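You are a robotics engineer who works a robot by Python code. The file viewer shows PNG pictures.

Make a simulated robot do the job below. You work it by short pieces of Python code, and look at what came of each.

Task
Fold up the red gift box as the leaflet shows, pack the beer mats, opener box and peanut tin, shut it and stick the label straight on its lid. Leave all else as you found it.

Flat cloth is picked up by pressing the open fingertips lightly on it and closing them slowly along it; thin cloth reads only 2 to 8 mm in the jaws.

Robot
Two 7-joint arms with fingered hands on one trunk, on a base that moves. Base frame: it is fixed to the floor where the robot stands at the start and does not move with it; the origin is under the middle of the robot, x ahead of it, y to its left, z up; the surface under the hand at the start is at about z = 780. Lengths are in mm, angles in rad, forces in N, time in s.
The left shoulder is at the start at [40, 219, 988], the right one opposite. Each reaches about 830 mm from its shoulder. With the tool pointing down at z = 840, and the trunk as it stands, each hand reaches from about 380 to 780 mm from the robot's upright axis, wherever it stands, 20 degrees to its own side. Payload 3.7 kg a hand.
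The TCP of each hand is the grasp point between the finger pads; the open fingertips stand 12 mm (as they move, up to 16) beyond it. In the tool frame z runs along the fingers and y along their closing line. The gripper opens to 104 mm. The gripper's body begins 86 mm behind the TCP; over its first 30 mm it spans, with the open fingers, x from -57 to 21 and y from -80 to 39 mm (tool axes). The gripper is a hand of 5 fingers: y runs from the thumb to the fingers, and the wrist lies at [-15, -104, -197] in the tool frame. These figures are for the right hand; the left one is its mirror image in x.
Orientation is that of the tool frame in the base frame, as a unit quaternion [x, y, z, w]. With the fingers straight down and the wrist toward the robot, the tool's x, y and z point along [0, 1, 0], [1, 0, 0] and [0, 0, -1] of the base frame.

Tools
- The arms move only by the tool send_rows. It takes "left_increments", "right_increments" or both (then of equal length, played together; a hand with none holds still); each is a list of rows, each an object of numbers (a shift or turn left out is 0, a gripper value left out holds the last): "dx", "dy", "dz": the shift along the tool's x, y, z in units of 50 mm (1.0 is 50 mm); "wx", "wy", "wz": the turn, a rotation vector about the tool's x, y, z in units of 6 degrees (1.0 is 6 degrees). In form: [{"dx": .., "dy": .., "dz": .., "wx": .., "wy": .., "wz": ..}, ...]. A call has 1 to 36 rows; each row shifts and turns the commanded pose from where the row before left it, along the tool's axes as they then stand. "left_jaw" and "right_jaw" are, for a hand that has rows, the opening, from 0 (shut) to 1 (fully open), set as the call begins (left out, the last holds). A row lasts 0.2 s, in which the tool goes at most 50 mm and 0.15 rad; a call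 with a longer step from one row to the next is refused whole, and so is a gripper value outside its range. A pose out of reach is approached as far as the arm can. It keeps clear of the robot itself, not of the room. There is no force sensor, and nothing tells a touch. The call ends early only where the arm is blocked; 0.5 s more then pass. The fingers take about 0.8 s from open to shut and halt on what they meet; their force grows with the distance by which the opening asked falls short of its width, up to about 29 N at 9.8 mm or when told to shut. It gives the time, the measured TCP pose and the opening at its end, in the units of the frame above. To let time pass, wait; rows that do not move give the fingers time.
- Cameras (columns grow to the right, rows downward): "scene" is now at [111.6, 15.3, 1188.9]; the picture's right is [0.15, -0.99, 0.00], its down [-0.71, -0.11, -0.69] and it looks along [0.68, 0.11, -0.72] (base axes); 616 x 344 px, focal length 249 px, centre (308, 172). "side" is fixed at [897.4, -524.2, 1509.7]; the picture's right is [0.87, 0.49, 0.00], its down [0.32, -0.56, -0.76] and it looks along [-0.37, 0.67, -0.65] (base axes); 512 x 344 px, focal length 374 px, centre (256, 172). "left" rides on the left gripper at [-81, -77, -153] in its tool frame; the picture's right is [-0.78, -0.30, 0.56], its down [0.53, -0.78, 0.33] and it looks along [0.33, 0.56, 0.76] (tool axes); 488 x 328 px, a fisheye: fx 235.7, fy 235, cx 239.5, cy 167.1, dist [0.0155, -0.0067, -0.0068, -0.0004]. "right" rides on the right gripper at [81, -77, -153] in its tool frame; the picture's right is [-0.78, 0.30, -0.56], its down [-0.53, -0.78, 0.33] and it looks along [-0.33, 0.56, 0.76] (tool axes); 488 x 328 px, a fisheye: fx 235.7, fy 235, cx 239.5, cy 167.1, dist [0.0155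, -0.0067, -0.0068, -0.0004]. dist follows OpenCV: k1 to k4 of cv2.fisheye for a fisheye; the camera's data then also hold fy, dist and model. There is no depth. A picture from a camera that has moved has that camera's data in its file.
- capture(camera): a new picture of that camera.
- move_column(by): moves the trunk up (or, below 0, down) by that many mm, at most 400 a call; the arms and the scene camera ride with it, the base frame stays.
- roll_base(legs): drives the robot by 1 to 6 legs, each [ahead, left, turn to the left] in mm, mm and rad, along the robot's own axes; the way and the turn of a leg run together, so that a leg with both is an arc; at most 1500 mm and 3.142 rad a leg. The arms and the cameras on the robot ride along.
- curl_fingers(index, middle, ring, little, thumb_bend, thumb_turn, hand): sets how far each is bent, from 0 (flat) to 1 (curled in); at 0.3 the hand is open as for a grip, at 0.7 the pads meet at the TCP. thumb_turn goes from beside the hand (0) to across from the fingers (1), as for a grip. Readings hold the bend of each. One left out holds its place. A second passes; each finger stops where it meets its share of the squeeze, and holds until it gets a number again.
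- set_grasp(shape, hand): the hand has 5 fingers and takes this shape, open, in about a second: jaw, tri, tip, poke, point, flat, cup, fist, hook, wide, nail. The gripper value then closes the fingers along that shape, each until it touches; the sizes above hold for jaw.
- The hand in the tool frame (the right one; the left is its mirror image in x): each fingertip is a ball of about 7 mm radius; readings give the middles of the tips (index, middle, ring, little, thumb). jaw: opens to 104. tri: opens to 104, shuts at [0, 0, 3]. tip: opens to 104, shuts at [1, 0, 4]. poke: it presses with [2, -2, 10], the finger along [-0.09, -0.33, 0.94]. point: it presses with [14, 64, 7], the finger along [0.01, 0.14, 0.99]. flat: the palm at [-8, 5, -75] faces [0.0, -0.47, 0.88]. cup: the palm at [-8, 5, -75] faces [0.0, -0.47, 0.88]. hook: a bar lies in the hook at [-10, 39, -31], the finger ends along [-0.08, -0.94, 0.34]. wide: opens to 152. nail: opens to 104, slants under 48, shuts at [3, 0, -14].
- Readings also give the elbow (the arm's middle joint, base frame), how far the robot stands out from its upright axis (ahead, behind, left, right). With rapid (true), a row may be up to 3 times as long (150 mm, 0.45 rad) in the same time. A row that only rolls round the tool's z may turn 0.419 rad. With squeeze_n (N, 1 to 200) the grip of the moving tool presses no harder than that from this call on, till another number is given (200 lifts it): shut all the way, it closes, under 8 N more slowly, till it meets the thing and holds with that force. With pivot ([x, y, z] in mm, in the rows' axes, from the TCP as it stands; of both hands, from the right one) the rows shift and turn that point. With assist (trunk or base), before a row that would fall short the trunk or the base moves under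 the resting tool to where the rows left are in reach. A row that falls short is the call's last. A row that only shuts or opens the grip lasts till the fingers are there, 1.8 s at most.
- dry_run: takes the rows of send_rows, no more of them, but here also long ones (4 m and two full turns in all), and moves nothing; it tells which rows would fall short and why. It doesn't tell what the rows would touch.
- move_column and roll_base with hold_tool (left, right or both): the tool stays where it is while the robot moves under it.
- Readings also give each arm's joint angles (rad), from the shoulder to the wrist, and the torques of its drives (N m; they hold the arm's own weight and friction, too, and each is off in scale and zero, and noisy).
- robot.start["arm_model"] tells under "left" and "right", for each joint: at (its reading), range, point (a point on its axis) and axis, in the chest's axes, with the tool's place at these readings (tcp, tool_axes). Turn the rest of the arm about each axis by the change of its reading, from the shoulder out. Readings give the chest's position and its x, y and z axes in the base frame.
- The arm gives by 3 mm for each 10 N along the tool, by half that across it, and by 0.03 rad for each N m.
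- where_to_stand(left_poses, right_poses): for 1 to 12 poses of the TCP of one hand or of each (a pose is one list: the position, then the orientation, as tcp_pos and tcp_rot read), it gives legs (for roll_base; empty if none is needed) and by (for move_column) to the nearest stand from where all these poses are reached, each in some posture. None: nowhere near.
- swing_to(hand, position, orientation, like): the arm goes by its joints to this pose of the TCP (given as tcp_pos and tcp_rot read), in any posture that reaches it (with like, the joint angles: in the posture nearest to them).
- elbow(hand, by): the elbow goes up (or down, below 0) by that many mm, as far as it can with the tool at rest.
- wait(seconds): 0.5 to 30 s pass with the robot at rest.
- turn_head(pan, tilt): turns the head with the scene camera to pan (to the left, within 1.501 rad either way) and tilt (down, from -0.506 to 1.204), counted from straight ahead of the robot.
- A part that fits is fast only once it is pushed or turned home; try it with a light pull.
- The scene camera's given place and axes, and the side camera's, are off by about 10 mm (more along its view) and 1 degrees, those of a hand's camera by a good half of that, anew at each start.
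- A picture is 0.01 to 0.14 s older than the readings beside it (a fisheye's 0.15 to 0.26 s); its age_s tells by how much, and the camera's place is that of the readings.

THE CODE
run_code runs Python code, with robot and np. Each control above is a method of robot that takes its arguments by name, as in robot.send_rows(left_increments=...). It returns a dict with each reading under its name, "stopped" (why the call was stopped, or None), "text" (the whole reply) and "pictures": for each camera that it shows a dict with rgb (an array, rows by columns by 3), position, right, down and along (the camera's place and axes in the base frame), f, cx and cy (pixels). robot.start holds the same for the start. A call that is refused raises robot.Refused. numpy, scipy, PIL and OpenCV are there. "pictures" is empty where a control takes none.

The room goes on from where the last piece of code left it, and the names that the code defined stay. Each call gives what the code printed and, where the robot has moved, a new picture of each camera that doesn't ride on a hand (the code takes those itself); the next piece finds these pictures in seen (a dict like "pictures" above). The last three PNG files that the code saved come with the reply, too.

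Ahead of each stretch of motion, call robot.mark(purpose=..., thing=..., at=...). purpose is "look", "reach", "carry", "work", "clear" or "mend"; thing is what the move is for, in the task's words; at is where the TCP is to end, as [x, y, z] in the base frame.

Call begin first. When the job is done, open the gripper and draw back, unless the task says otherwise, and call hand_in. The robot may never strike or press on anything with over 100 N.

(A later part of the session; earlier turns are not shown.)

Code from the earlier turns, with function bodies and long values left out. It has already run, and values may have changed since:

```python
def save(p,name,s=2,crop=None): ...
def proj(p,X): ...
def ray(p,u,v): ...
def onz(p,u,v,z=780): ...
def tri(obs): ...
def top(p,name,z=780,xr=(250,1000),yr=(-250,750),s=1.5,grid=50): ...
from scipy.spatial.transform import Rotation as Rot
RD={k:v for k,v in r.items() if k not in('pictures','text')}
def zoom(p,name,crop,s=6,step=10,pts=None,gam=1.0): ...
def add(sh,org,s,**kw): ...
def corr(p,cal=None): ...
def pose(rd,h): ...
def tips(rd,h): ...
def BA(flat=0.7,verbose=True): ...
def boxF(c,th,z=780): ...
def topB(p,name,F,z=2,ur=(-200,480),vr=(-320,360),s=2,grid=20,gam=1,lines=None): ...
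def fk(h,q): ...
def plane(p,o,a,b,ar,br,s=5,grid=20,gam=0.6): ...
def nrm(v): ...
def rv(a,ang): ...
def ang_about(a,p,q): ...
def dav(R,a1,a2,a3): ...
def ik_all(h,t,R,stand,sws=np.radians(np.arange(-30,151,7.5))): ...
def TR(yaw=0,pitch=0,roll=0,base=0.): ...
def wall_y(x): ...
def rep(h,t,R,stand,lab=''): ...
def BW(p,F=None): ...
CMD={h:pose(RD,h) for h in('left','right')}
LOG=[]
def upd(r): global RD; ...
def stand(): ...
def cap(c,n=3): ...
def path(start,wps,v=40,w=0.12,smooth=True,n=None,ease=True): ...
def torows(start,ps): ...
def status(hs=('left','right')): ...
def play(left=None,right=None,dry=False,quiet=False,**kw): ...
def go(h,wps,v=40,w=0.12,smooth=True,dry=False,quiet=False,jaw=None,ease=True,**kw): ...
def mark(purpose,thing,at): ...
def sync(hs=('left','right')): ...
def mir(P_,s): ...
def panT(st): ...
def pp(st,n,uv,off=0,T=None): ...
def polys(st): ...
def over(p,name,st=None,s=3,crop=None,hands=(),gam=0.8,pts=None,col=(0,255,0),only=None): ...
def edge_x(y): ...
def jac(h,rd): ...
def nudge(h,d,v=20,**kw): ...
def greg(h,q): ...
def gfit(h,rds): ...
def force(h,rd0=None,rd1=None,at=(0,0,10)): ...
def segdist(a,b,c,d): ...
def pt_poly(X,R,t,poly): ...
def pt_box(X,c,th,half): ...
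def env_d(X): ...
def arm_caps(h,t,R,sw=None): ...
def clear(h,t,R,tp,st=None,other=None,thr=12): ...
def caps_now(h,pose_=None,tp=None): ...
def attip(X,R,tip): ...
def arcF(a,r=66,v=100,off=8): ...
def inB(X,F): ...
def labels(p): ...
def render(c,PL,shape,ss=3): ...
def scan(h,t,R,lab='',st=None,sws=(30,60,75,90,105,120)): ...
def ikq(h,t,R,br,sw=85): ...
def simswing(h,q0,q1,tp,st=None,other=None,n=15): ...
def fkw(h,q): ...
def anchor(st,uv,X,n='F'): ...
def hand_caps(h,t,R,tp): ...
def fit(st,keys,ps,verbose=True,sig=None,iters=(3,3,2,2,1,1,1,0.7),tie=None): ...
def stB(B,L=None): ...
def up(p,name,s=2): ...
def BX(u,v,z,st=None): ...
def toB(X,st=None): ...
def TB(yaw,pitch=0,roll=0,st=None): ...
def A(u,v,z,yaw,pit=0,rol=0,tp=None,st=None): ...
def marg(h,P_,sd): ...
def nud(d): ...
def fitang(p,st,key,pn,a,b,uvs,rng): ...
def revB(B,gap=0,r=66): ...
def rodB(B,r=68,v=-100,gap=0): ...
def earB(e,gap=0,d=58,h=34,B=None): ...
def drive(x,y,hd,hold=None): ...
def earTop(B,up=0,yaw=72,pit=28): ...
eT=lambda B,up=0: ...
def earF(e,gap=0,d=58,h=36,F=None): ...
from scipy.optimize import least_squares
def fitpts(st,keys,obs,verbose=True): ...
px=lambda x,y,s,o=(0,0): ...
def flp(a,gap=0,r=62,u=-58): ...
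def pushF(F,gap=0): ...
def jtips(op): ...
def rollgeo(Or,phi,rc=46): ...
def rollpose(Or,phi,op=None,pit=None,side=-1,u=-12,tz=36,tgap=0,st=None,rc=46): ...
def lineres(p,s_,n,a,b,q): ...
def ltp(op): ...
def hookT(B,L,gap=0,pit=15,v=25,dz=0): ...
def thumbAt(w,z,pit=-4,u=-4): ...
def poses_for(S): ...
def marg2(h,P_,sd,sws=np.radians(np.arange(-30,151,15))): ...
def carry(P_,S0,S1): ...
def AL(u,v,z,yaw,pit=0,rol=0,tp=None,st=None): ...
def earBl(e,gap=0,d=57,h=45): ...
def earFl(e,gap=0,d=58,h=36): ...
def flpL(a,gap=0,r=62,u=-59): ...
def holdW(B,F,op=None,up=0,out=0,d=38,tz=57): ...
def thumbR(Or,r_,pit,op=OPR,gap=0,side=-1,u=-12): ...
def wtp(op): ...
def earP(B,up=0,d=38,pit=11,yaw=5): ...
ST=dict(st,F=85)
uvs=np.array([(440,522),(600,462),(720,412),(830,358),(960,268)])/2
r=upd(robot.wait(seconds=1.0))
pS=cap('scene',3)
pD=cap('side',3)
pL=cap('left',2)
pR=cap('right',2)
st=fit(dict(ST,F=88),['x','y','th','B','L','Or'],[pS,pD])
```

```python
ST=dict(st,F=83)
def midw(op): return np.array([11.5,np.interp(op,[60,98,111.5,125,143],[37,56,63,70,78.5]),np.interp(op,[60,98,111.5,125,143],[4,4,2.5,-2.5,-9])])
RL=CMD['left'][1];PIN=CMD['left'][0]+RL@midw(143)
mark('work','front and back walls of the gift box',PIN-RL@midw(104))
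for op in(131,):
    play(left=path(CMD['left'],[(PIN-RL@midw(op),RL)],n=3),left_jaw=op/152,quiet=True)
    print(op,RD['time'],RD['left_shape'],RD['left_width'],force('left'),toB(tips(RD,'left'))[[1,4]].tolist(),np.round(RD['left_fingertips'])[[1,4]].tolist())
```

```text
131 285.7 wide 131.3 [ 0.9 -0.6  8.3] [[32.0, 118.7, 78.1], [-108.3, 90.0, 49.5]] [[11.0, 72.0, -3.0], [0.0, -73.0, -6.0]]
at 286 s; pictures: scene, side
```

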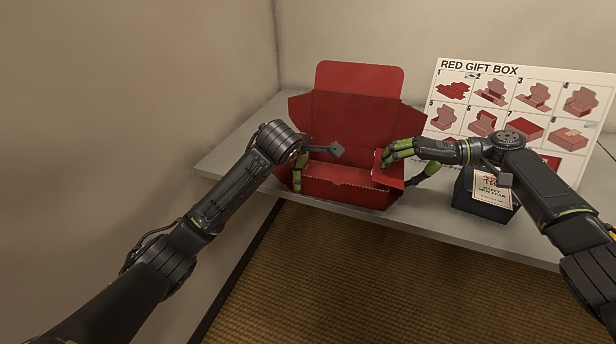

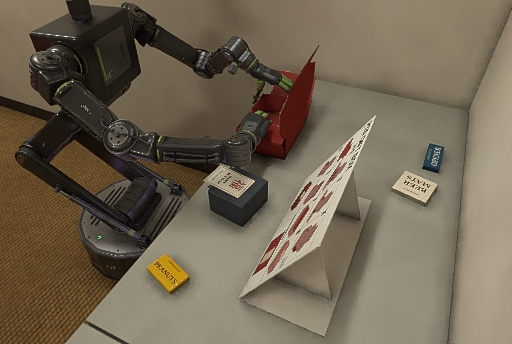

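```python
for op in(119,107):
    play(left=path(CMD['left'],[(PIN-RL@midw(op),RL)],n=3),left_jaw=op/152,quiet=True)
    print(op,RD['time'],RD['left_shape'],RD['left_width'],force('left'),toB(tips(RD,'left'))[[1,4]].tolist(),np.round(RD['left_fingertips'])[[1,4]].tolist())
    if force('left')[2]<3 or force('left')[2]>18: break
pS=cap('scene',3); pD=cap('side',3); pL=cap('left',2); pR=cap('right',2)
st=fit(dict(ST,F=88),['x','y','th','B','L','Or'],[pS,pD])
over(pS,'a.png',st,5,(255,50,455,220),gam=0.7)
zoom(pR,'b.png',(140,60,300,240),6,0,gam=0.6)
over(pL,'c.png',st,2,None,gam=0.7)
```

```text
119 286.8 wide 122.7 [-0.1 -0.5  7.2] [[33.1, 117.7, 78.6], [-92.6, 90.3, 53.0]] [[10.0, 68.0, -1.0], [-0.0, -63.0, -3.0]]
107 287.9 wide 96.1 [ 0.  -0.1  7. ] [[33.3, 118.7, 77.8], [-76.1, 94.3, 53.9]] [[11.0, 62.0, 2.0], [1.0, -52.0, 3.0]]
{'x': 446.4, 'y': 418.3, 'th': 6.8, 'B': 92.9, 'L': -2.1, 'Or': 65.4}
at 288 s; pictures: scene, side, a.png, b.png, c.png
```

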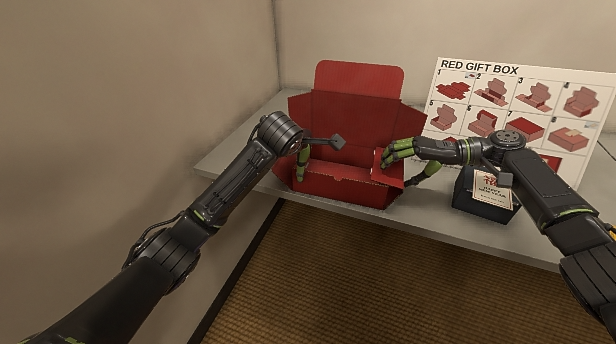

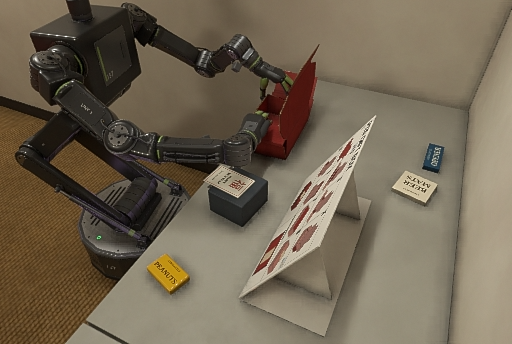

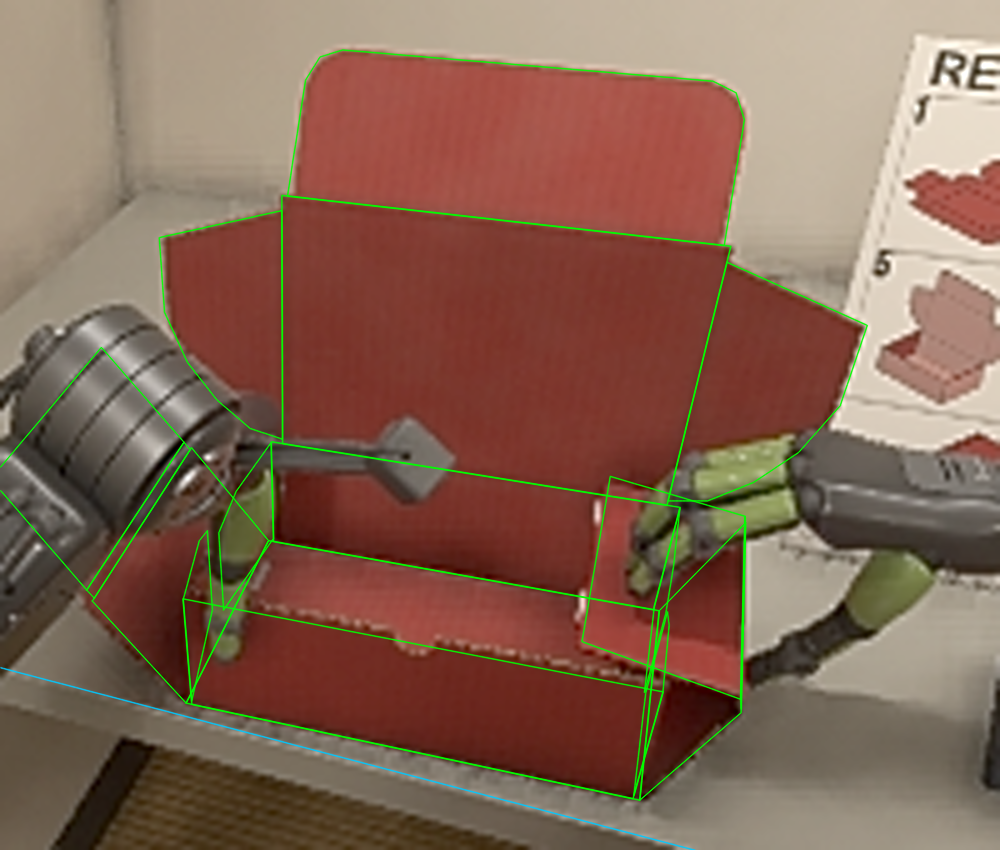

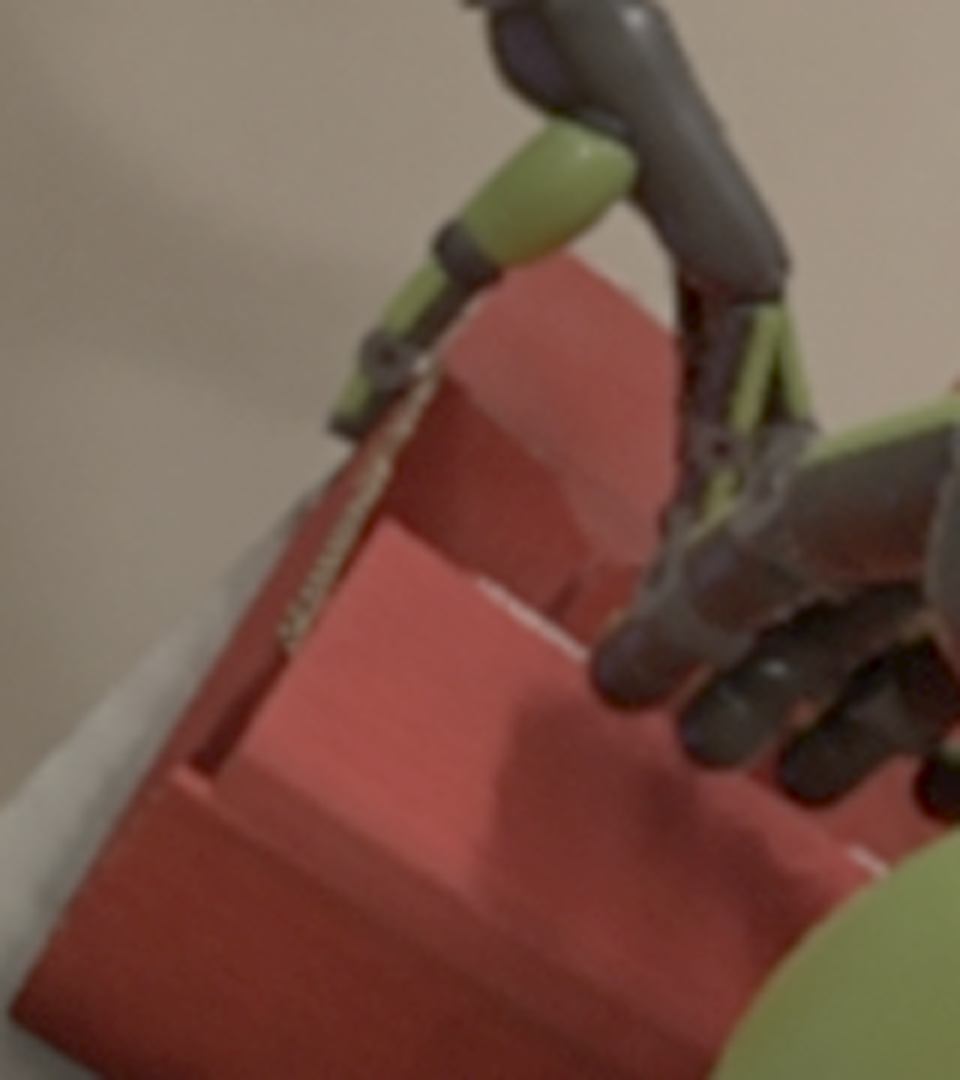

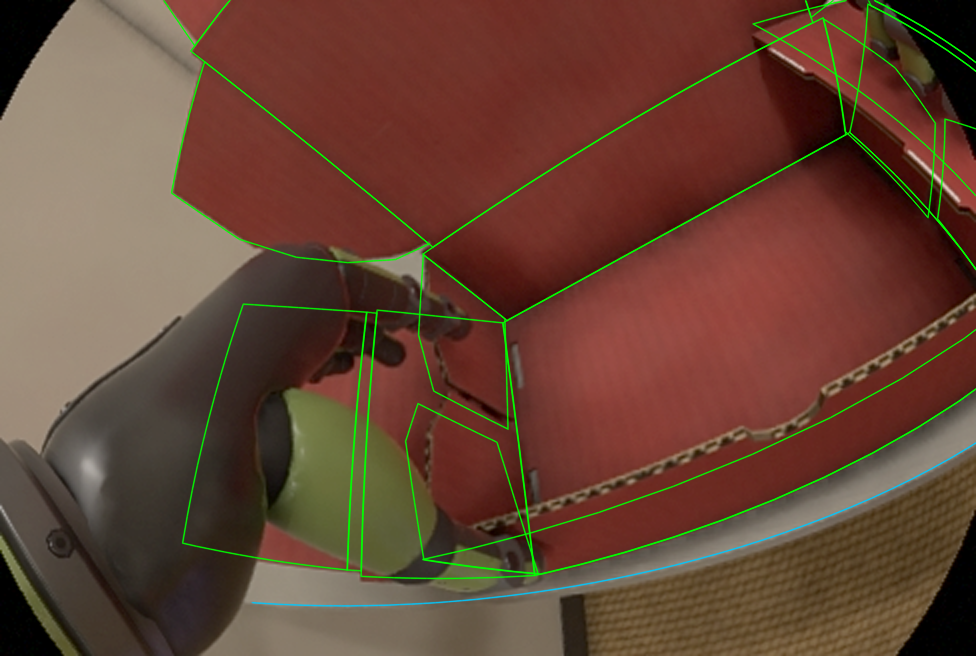

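```python
r=upd(robot.wait(seconds=0.5));ST=dict(st,F=92)
print(RD['left_width'],force('left'),toB(tips(RD,'left')).tolist(),np.round(RD['left_fingertips']).tolist())
pS=cap('scene',4); pD=cap('side',4); pL=cap('left',3); pR=cap('right',3)
zoom(pL,'a.png',(190,0,488,300),4,20,gam=0.6)
zoom(pS,'b.png',(285,125,415,220),9,10,gam=0.6)
zoom(pD,'c.png',(235,85,305,165),13,10,gam=0.6)
```

```text
97.4 [ 1.9 -0.2  6.5] [[17.9, 101.2, 74.6], [22.9, 118.9, 78.2], [10.3, 132.9, 77.1], [6.3, 148.9, 93.2], [-84.7, 92.5, 53.7]] [[-6.0, 50.0, 4.0], [11.0, 58.0, 2.0], [27.0, 47.0, 1.0], [43.0, 49.0, -15.0], [-0.0, -55.0, 4.0]]
at 288 s; pictures: scene, side, a.png, b.png, c.png
```

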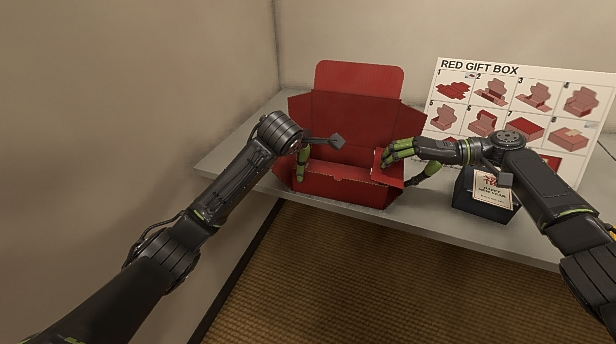

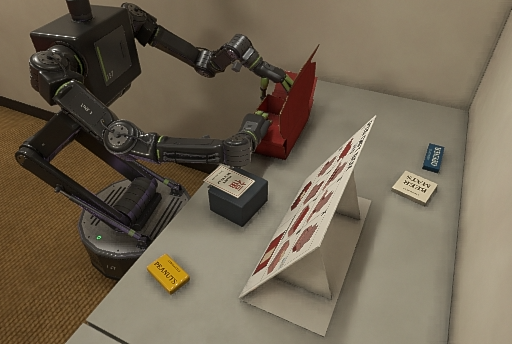

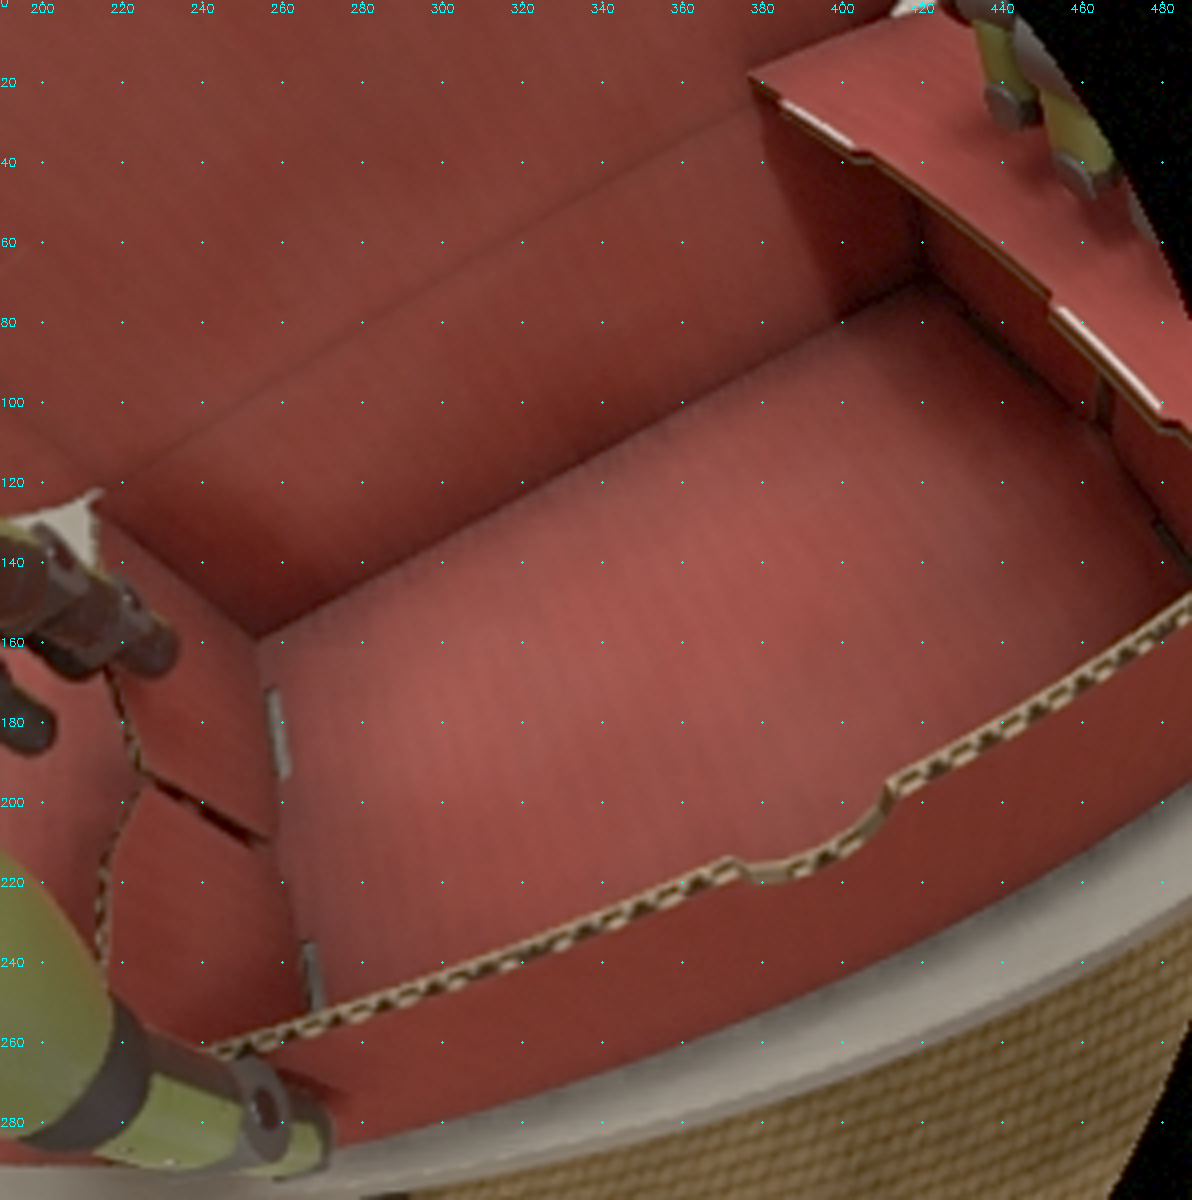

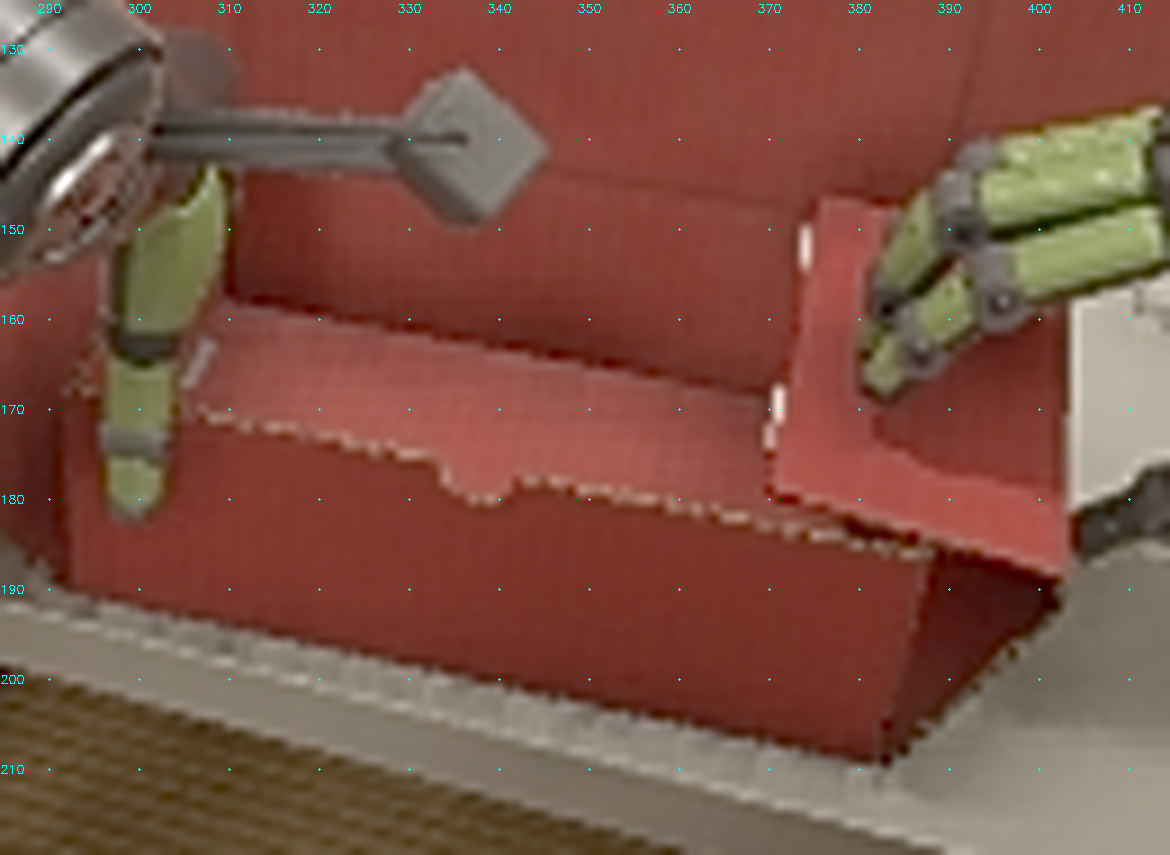

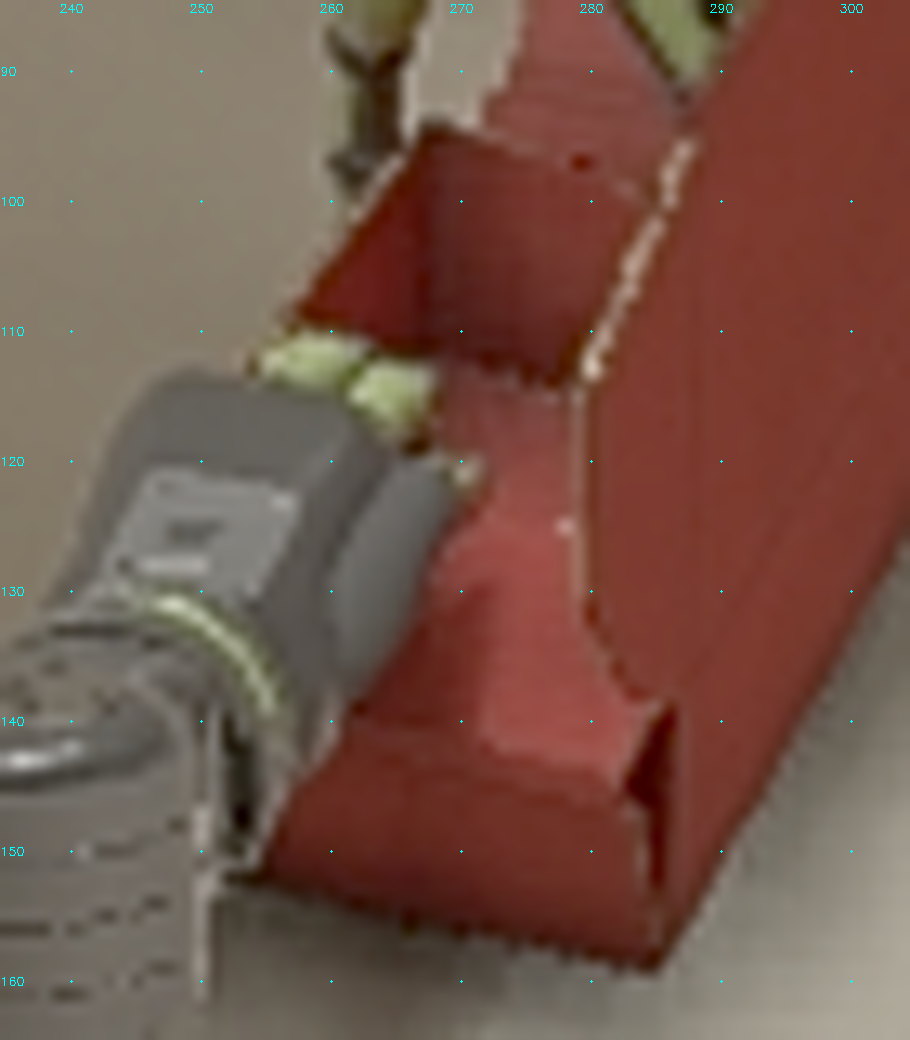

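```python
def fitedges(st,keys,obs,camfree=(),verbose=True,prior=None):
    """obs: (picture, panel, a, b, off, pixels); camfree: pictures whose aim may shift a little"""
    prior=prior or {}
    def cams(x):
        C={}
        for o in obs:
            if id(o[0]) not in C: C[id(o[0])]=corr(o[0])
        for i,p in enumerate(camfree):
            c=dict(C[id(p)]);q=x[len(keys)+6*i:len(keys)+6*i+6];Q=Rot.from_rotvec(np.radians(q[:3])).as_matrix()
            for k in('right','down','along'): c[k]=Q@np.array(c[k])
            c['position']=np.array(c['position'])+q[3:];C[id(p)]=c
        return C
    def res(x):
        s_=dict(st,**dict(zip(keys,x)));T=panT(s_);C=cams(x);o=[]
        for p,n,a,b,off,px_ in obs:
            if b is None:
                o+=list((proj(C[id(p)],pp(s_,n,a,off,T))-np.array(px_)).ravel());continue
            uv=proj(C[id(p)],np.linspace(pp(s_,n,a,off,T),pp(s_,n,b,off,T),60))
            for q in np.array(px_,float):
                i=np.argmin(np.linalg.norm((uv[1:]+uv[:-1])/2-q,axis=1));d=uv[i+1]-uv[i];e=q-uv[i];o.append((d[0]*e[1]-d[1]*e[0])/np.linalg.norm(d))
        pr=[(x[keys.index(k)]-st.get(k,0))/s for k,s in prior.items()]
        return np.concatenate([o,pr,x[len(keys):]/np.tile([0.7,0.7,0.7,3,3,3],len(camfree))])
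    x0=np.array([st.get(k,0) for k in keys]+[0]*6*len(camfree),float)
    r_=least_squares(lambda d:res(x0+d-1),np.ones(len(x0)),diff_step=2e-2);x=x0+r_.x-1
    if verbose: print({k:round(float(v),1) for k,v in zip(keys,x)},np.round(x[len(keys):],1),'res',np.round(r_.fun,1))
    return dict(st,**dict(zip(keys,x)))
obs=[(pL,'F',(-153,-117),(-153,117),0,[(244,262),(300,245.5),(370,215.7),(414,196),(460,168),(486,151)]),
(pL,'bot',(-77.5,-117),(-77.5,117),-1,[(280,284.5),(360,265),(440,223),(486,194)]),
(pL,'bot',(75.2,-117),(75.2,117),1.3,[(260,157),(330,118),(400,76.5)]),
(pL,'bot',(75.2,115.7),None,1.3,(254,159.5)),(pL,'bot',(75.2,-115.7),None,1.3,(420,68)),
(pL,'bot',(56,114.5),None,1.3,(257.5,171.5)),(pL,'bot',(25,114.5),None,1.3,(260.5,194)),(pL,'bot',(-25,114.5),None,1.3,(266.5,235)),
(pL,'B',(153,-117),(153,117),1.3,[(220,118),(300,70),(370,29.5)]),
(pS,'F',(-153,-117),(-153,117),0,[(308,170.7),(330,174.8),(345,177.8),(365,181.8),(386,186)]),
(pS,'bot',(-77.5,-117),(-77.5,117),-1,[(296,190.5),(340,199.7),(380,208.7)]),
(pS,'bot',(75.2,-117),(75.2,117),1.3,[(312,157.8),(340,163),(368,168.5)]),
(pS,'B',(153,-117),(153,117),1.3,[(347,143.7),(372,147.7)]),
(pS,'F',(-76.5,-118),(-153,-118),0,[(387,188),(383,205)]),(pS,'F',(-76.5,118),(-153,118),0,[(291.5,172),(292.7,187)]),
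(pD,'F',(-153,117),None,0,(267.3,94)),(pD,'bot',(77.5,-121),None,-1,(285,159.5))]
s1=fitedges(ST,['x','y','th','F','B'],obs,camfree=[pL])
s2=fitedges(ST,['x','y','th','F','B'],obs[:9],camfree=[])
s3=fitedges(ST,['x','y','th','F','B'],obs[9:],camfree=[])
```

```text
{'x': 447.6, 'y': 417.8, 'th': 7.0, 'F': 92.3, 'B': 91.1} [-0.2  0.1 -0.4 -0.4  1.3  0.9] res [ 1.  -0.6  0.8 -0.9  0.3 -0.3  1.3 -3.9  0.8  0.6 -0.4 -0.2  2.2 -0.1
  0.5  1.2 -0.8 -0.9  0.1 -0.4 -0.5 -0.1  0.1  2.1 -1.1 -0.6  0.1  0.1
 -0.  -0.2 -0.4  0.9  1.   0.5  0.3  0.  -0.5 -0.2 -0.2 -0.5  0.1 -0.6
 -0.   0.7 -0.7  0.8  0.  -0.4  0.1 -0.6 -0.1  0.4  0.3]
{'x': 447.9, 'y': 418.0, 'th': 7.3, 'F': 92.2, 'B': 91.6} [] res [ 1.  -0.6  0.8 -0.9  0.2 -0.4  1.4 -3.7  1.   0.8 -0.4 -0.3  1.8 -0.1
  0.5  1.3 -1.3 -0.9  0.1 -0.5 -0.5 -0.2  0.2  2.3 -1.1 -0.9]
{'x': 448.6, 'y': 417.8, 'th': 6.5, 'F': 91.0, 'B': 92.2} [] res [ 0.1  0.3  0.2  0.1  0.   0.4  0.7  0.4 -0.1 -0.2 -0.6 -0.   0.  -0.3
  0.3 -0.5 -0.1  0.8 -0.7  0.7  0.2]
at 288 s; pictures: none, as the robot has not moved
```

```python
ST=dict(s1)
play(left=path(CMD['left'],[(CMD['left'][0]+[-0.5,0,0],RL)],n=2),left_jaw=111/152,quiet=True)
print(RD['time'],RD['left_width'],force('left'),toB(tips(RD,'left')).tolist(),np.round(RD['left_fingertips']).tolist())
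pS=cap('scene',4); pD=cap('side',4); pL=cap('left',3); pR=cap('right',3)
over(pL,'a.png',dict(ST,F=90,B=90),4,(190,0,488,300),gam=0.6,only=['F','B','bot'])
zoom(pL,'b.png',(190,0,488,300),4,20,gam=0.6)
zoom(pS,'c.png',(285,125,415,220),9,10,gam=0.6)
```

```text
290.2 112.8 [ 0.9 -0.2  4.4] [[27.1, 101.9, 77.6], [28.2, 119.6, 76.7], [23.0, 135.1, 80.1], [14.8, 149.9, 99.4], [-94.5, 92.8, 53.1]] [[-6.0, 62.0, 1.0], [11.0, 65.0, 2.0], [27.0, 62.0, -2.0], [43.0, 60.0, -22.0], [1.0, -63.0, 1.0]]
at 290 s; pictures: scene, side, a.png, b.png, c.png
```

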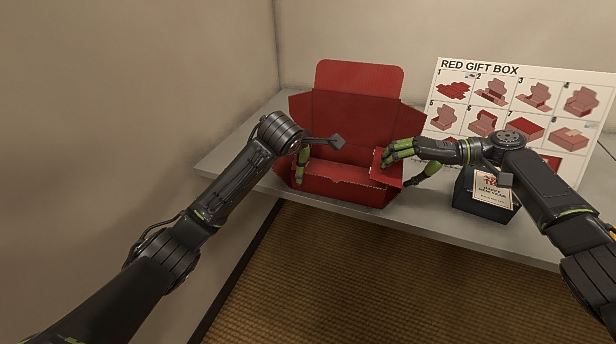

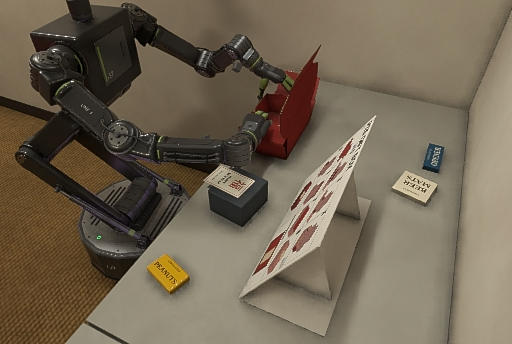

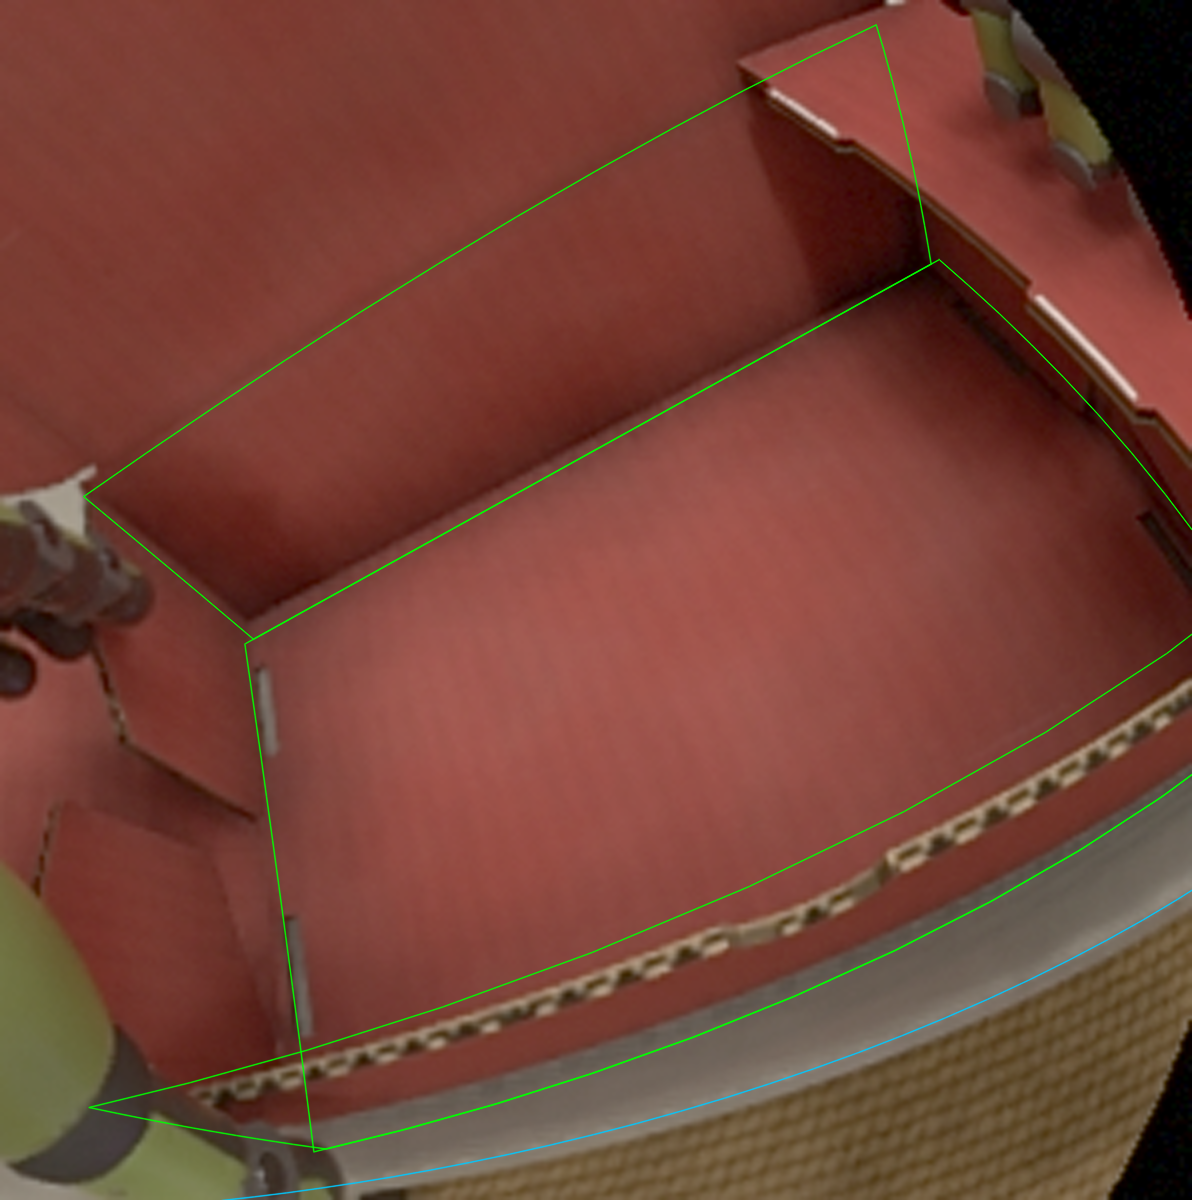

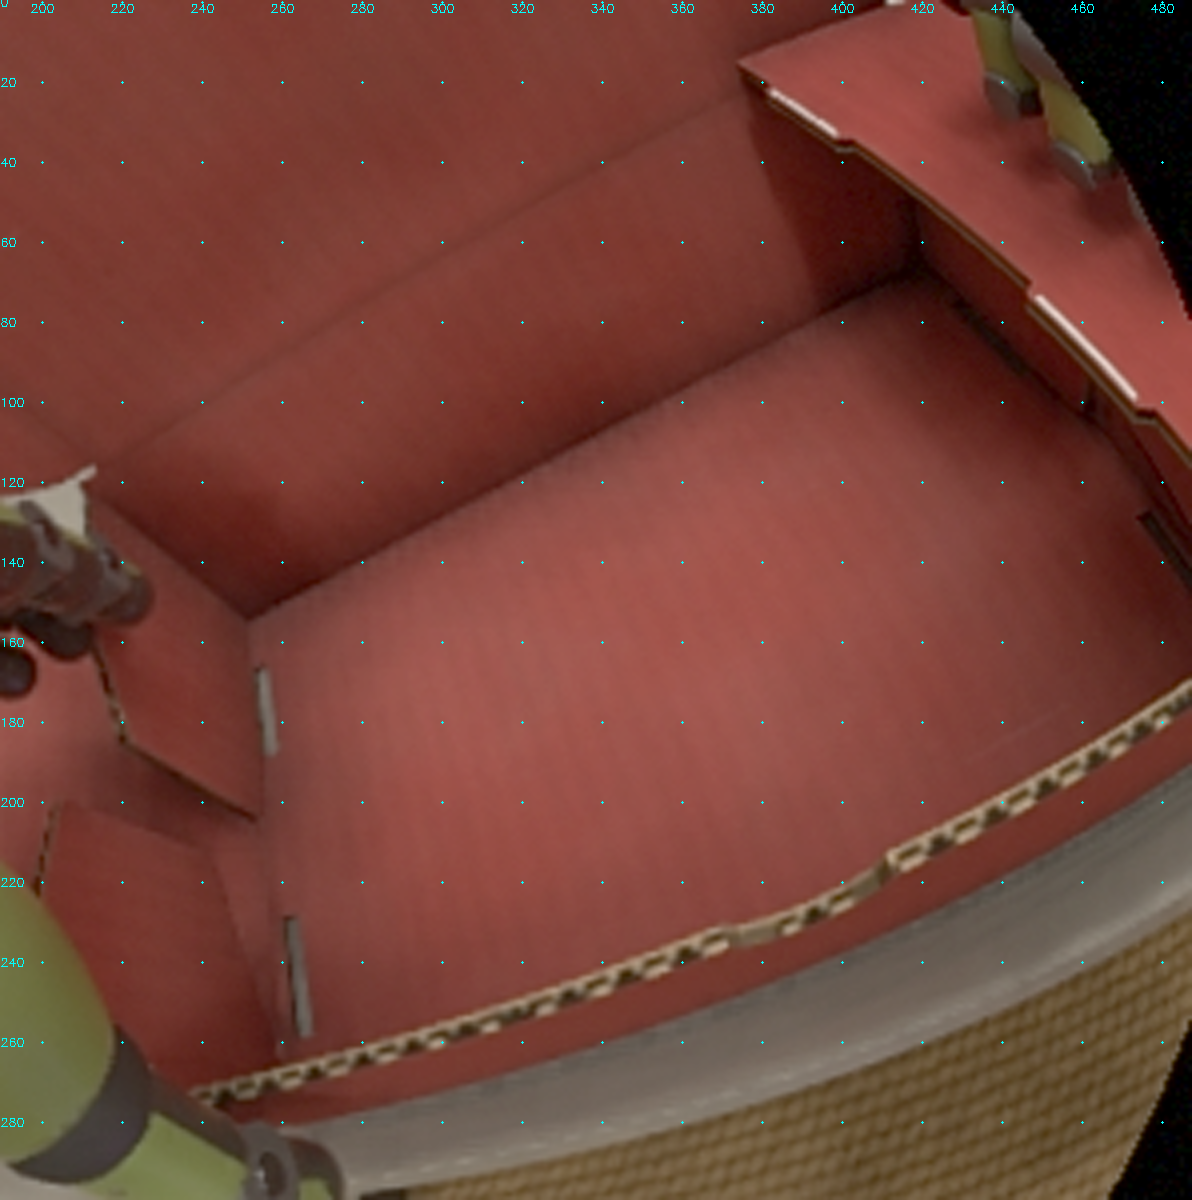

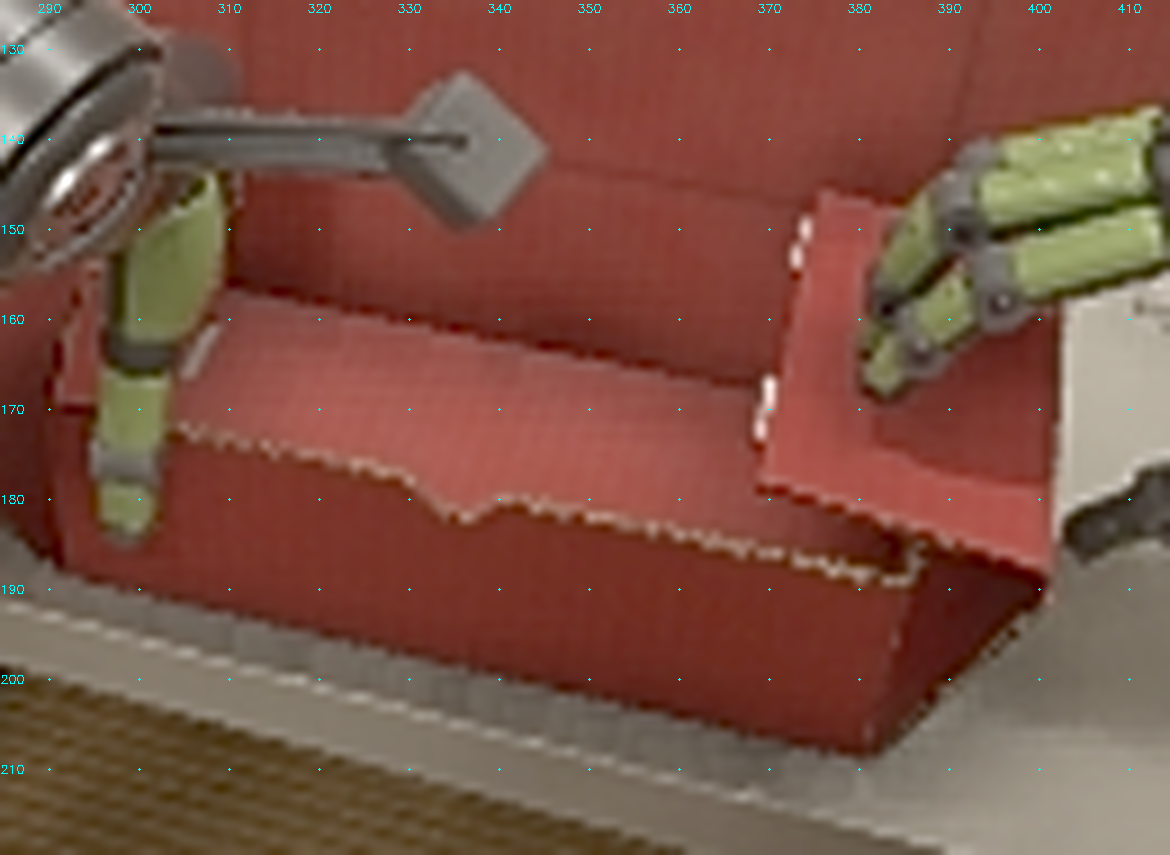

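```python
obs=[(pL,'F',(-153,-117),(-153,117),0,[(240,273.5),(300,256),(368,234),(416,213),(460,188),(486,172)]),
(pL,'bot',(-77.5,-117),(-77.5,117),-1,[(260,280),(360,252.5),(440,220),(486,192)]),
(pL,'bot',(75.2,-117),(75.2,117),1.3,[(260,150),(330,113),(390,78)]),
(pL,'bot',(75.2,115.7),None,1.3,(251.7,154)),(pL,'bot',(75.2,-115.7),None,1.3,(419,66.5)),
(pL,'bot',(56,114.5),None,1.3,(255.3,166.5)),(pL,'bot',(25,114.5),None,1.3,(257.7,188)),(pL,'bot',(-25,114.5),None,1.3,(262,228.5)),(pL,'bot',(-56,114.5),None,1.3,(266,258.5)),
(pL,'B',(153,-117),(153,117),1.3,[(220,112),(300,65),(370,25.5)]),
(pS,'F',(-153,-117),(-153,117),0,[(306,172.3),(328,177),(343,180.2),(365,185),(384,189)]),
(pS,'bot',(-77.5,-117),(-77.5,117),-1,[(294,188.7),(340,198.8),(380,208.2)]),
(pS,'bot',(75.2,-117),(75.2,117),1.3,[(312,156.3),(340,161.8),(366,167)]),
(pS,'F',(-76.5,-118),(-153,-118),0,[(385,191),(382,205)]),(pS,'F',(-76.5,118),(-153,118),0,[(290.3,172),(291.3,185)])]
s1=fitedges(ST,['x','y','th','F','B'],obs,camfree=[pL])
st=fit(s1,['x','y','th','B','L','Or'],[pS,pD])
ST=dict(s1,Or=st['Or'],L=st['L'])
print(toB(tips(RD,'left')).tolist());print(toB(tips(RD,'right')).tolist())
KS=[(Or,phi) for Or,phi in[(75,95),(90,90),(90,105),(90,120),(90,135),(90,150),(90,165),(90,180)]]
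for Or,phi in KS:
    (t,R),op,pit=rollpose(Or,phi);print(Or,phi,np.round(t),round(op),round(pit));rep('right',t,R,stand())
print(rollpose(90,90,66,40),CMD['right'])
```

```text
{'x': 451.8, 'y': 420.5, 'th': 5.5, 'F': 82.9, 'B': 90.9} [-0.2  0.2 -0.1 -0.7 -0.1  1.6] res [-0.8  0.9 -0.6 -0.6  0.8  0.4  1.5  0.6 -1.4 -0.8  0.1 -0.3  2.6  0.3
  0.5  0.8 -1.1 -1.  -0.5 -0.6 -0.5  0.1 -0.1 -0.5 -0.9  1.8 -1.2 -0.3
 -0.1 -0.2 -0.3 -0.5 -0.5  0.2  0.7  0.5  0.3  0.2 -0.  -0.3  0.7  0.2
 -0.7 -0.3  0.3 -0.1 -0.2 -0.   0.5]
{'x': 450.3, 'y': 421.1, 'th': 5.7, 'B': 93.3, 'L': -3.0, 'Or': 66.3}
[[20.1, 100.4, 77.6], [20.7, 118.1, 76.7], [15.1, 133.4, 80.1], [6.6, 148.0, 99.4], [-101.3, 88.1, 53.1]]
[[-34.6, -105.6, 98.7], [-18.8, -103.8, 98.6], [-1.4, -102.9, 101.5], [15.0, -106.8, 112.0], [-21.2, -168.9, 48.5]]
75 95 [451. 306. 851.] 55 60
           r wristloc [ 599. -306. -182.] d=596  sw -30..142 best 30 m=0.55 q=[ 1.   0.3 -0.4  0.6  2.2 -1.4 -1.6] 
90 90 [450. 318. 848.] 65 43
           r wristloc [ 603. -282. -120.] d=580  sw -30..142 best 45 m=0.73 q=[ 1.1  0.4 -0.7  0.8  2.1 -1.3 -1.4] 
90 105 [449. 319. 842.] 58 35
           r wristloc [ 605. -268.  -97.] d=577  sw -30..142 best 53 m=0.76 q=[ 1.1  0.4 -0.8  0.8  2.1 -1.2 -1.4] 
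90 120 [450. 319. 836.] 50 27
           r wristloc [ 607. -253.  -76.] d=575  sw -30..142 best 60 m=0.79 q=[ 1.2  0.4 -1.   0.8  2.1 -1.2 -1.3] 
90 135 [450. 317. 830.] 40 18
           r wristloc [ 610. -234.  -57.] d=574  sw -30..142 best 68 m=0.79 q=[ 1.3  0.4 -1.1  0.8  2.  -1.2 -1.2] 
90 150 [450. 313. 826.] 30 10
           r wristloc [ 613. -213.  -39.] d=576  sw -30..112 best 75 m=0.77 q=[ 1.4  0.4 -1.3  0.8  2.  -1.2 -1.1] 
90 165 [451. 309. 822.] 19 0
           r wristloc [ 617. -187.  -23.] d=580  sw -30..128 best 90 m=0.72 q=[ 1.5  0.3 -1.6  0.8  2.1 -1.2 -1.1] 
90 180 [451. 304. 820.] 8 -11
           r wristloc [ 622. -153.   -9.] d=587  sw -30..135 best 90 m=0.62 q=[ 1.6  0.2 -1.6  0.7  1.9 -1.3 -1. ] 
((array([449.67243361, 316.91960346, 849.40664843]), array([[-0.99531426, -0.0740711 , -0.06215303],
       [-0.09669295,  0.76245496,  0.63977567],
       [ 0.        ,  0.64278761, -0.76604444]])), 66, 40) (array([439.43119386, 282.39439192, 858.04915491]), array([[-9.73802626e-01, -1.79189636e-01, -1.39998287e-01],
       [-2.27394912e-01,  7.67366941e-01,  5.99532761e-01],
       [ 2.77555756e-17,  6.15661475e-01, -7.88010754e-01]]))
at 290 s; pictures: none, as the robot has not moved
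```

```python
P1_=thumbR(67,50,39,66,gap=1);P2_=rollpose(90,92,66,40)[0]
pr=path(CMD['right'],[P1_,P2_],v=35)
for t,R in pr[::2]+pr[-1:]: print(toB(t+jtips(66)[[1,4]]@R.T).tolist())
mark('work','right side wall of the gift box',rollpose(90,135)[0][0])
pl=path(CMD['left'],[(CMD['left'][0]+[0,0,-2],RL)],n=2)
play(left=pl,right=pr,quiet=True);print(force('left'),force('right'),RD['right_width'])
for phi in(105,120,133):
    P,op,pit=rollpose(90,phi)
    play(right=path(CMD['right'],[P],n=2),right_jaw=op/104,quiet=True,squeeze_n=200)
    print(phi,round(op),RD['right_width'],force('right'),force('left'),RD['left_width'],toB(tips(RD,'right'))[[1,4]].tolist())
pS=cap('scene',4); pD=cap('side',4); pL=cap('left',3); pR=cap('right',3)
zoom(pR,'a.png',(100,40,400,328),4,20,gam=0.6)
zoom(pL,'b.png',(190,0,488,300),4,20,gam=0.6)
zoom(pS,'c.png',(285,125,415,220),9,10,gam=0.6)
```

```text
[[-4.0, -92.0, 94.1], [-12.6, -156.4, 44.4]]
[[-1.0, -69.7, 88.5], [-12.1, -132.6, 37.4]]
[1.1 1.2 6.4] [-0.4 -2.8  0.2] 66.8
105 58 49.7 [-0.4 -2.6 -0.3] [2.4 1.  7.6] 112.2 [[1.1, -73.6, 72.4], [-10.7, -128.1, 36.7]]
120 50 49.2 [0.5 1.3 3.4] [0.2 0.4 5.8] 107.7 [[0.3, -70.5, 65.5], [-11.4, -129.4, 37.4]]
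133 42 44.6 [2.2 2.7 7.1] [-1.3  0.2  3.1] 112.3 [[0.9, -71.5, 61.1], [-10.2, -127.1, 40.5]]
at 294 s; pictures: scene, side, a.png, b.png, c.png
```

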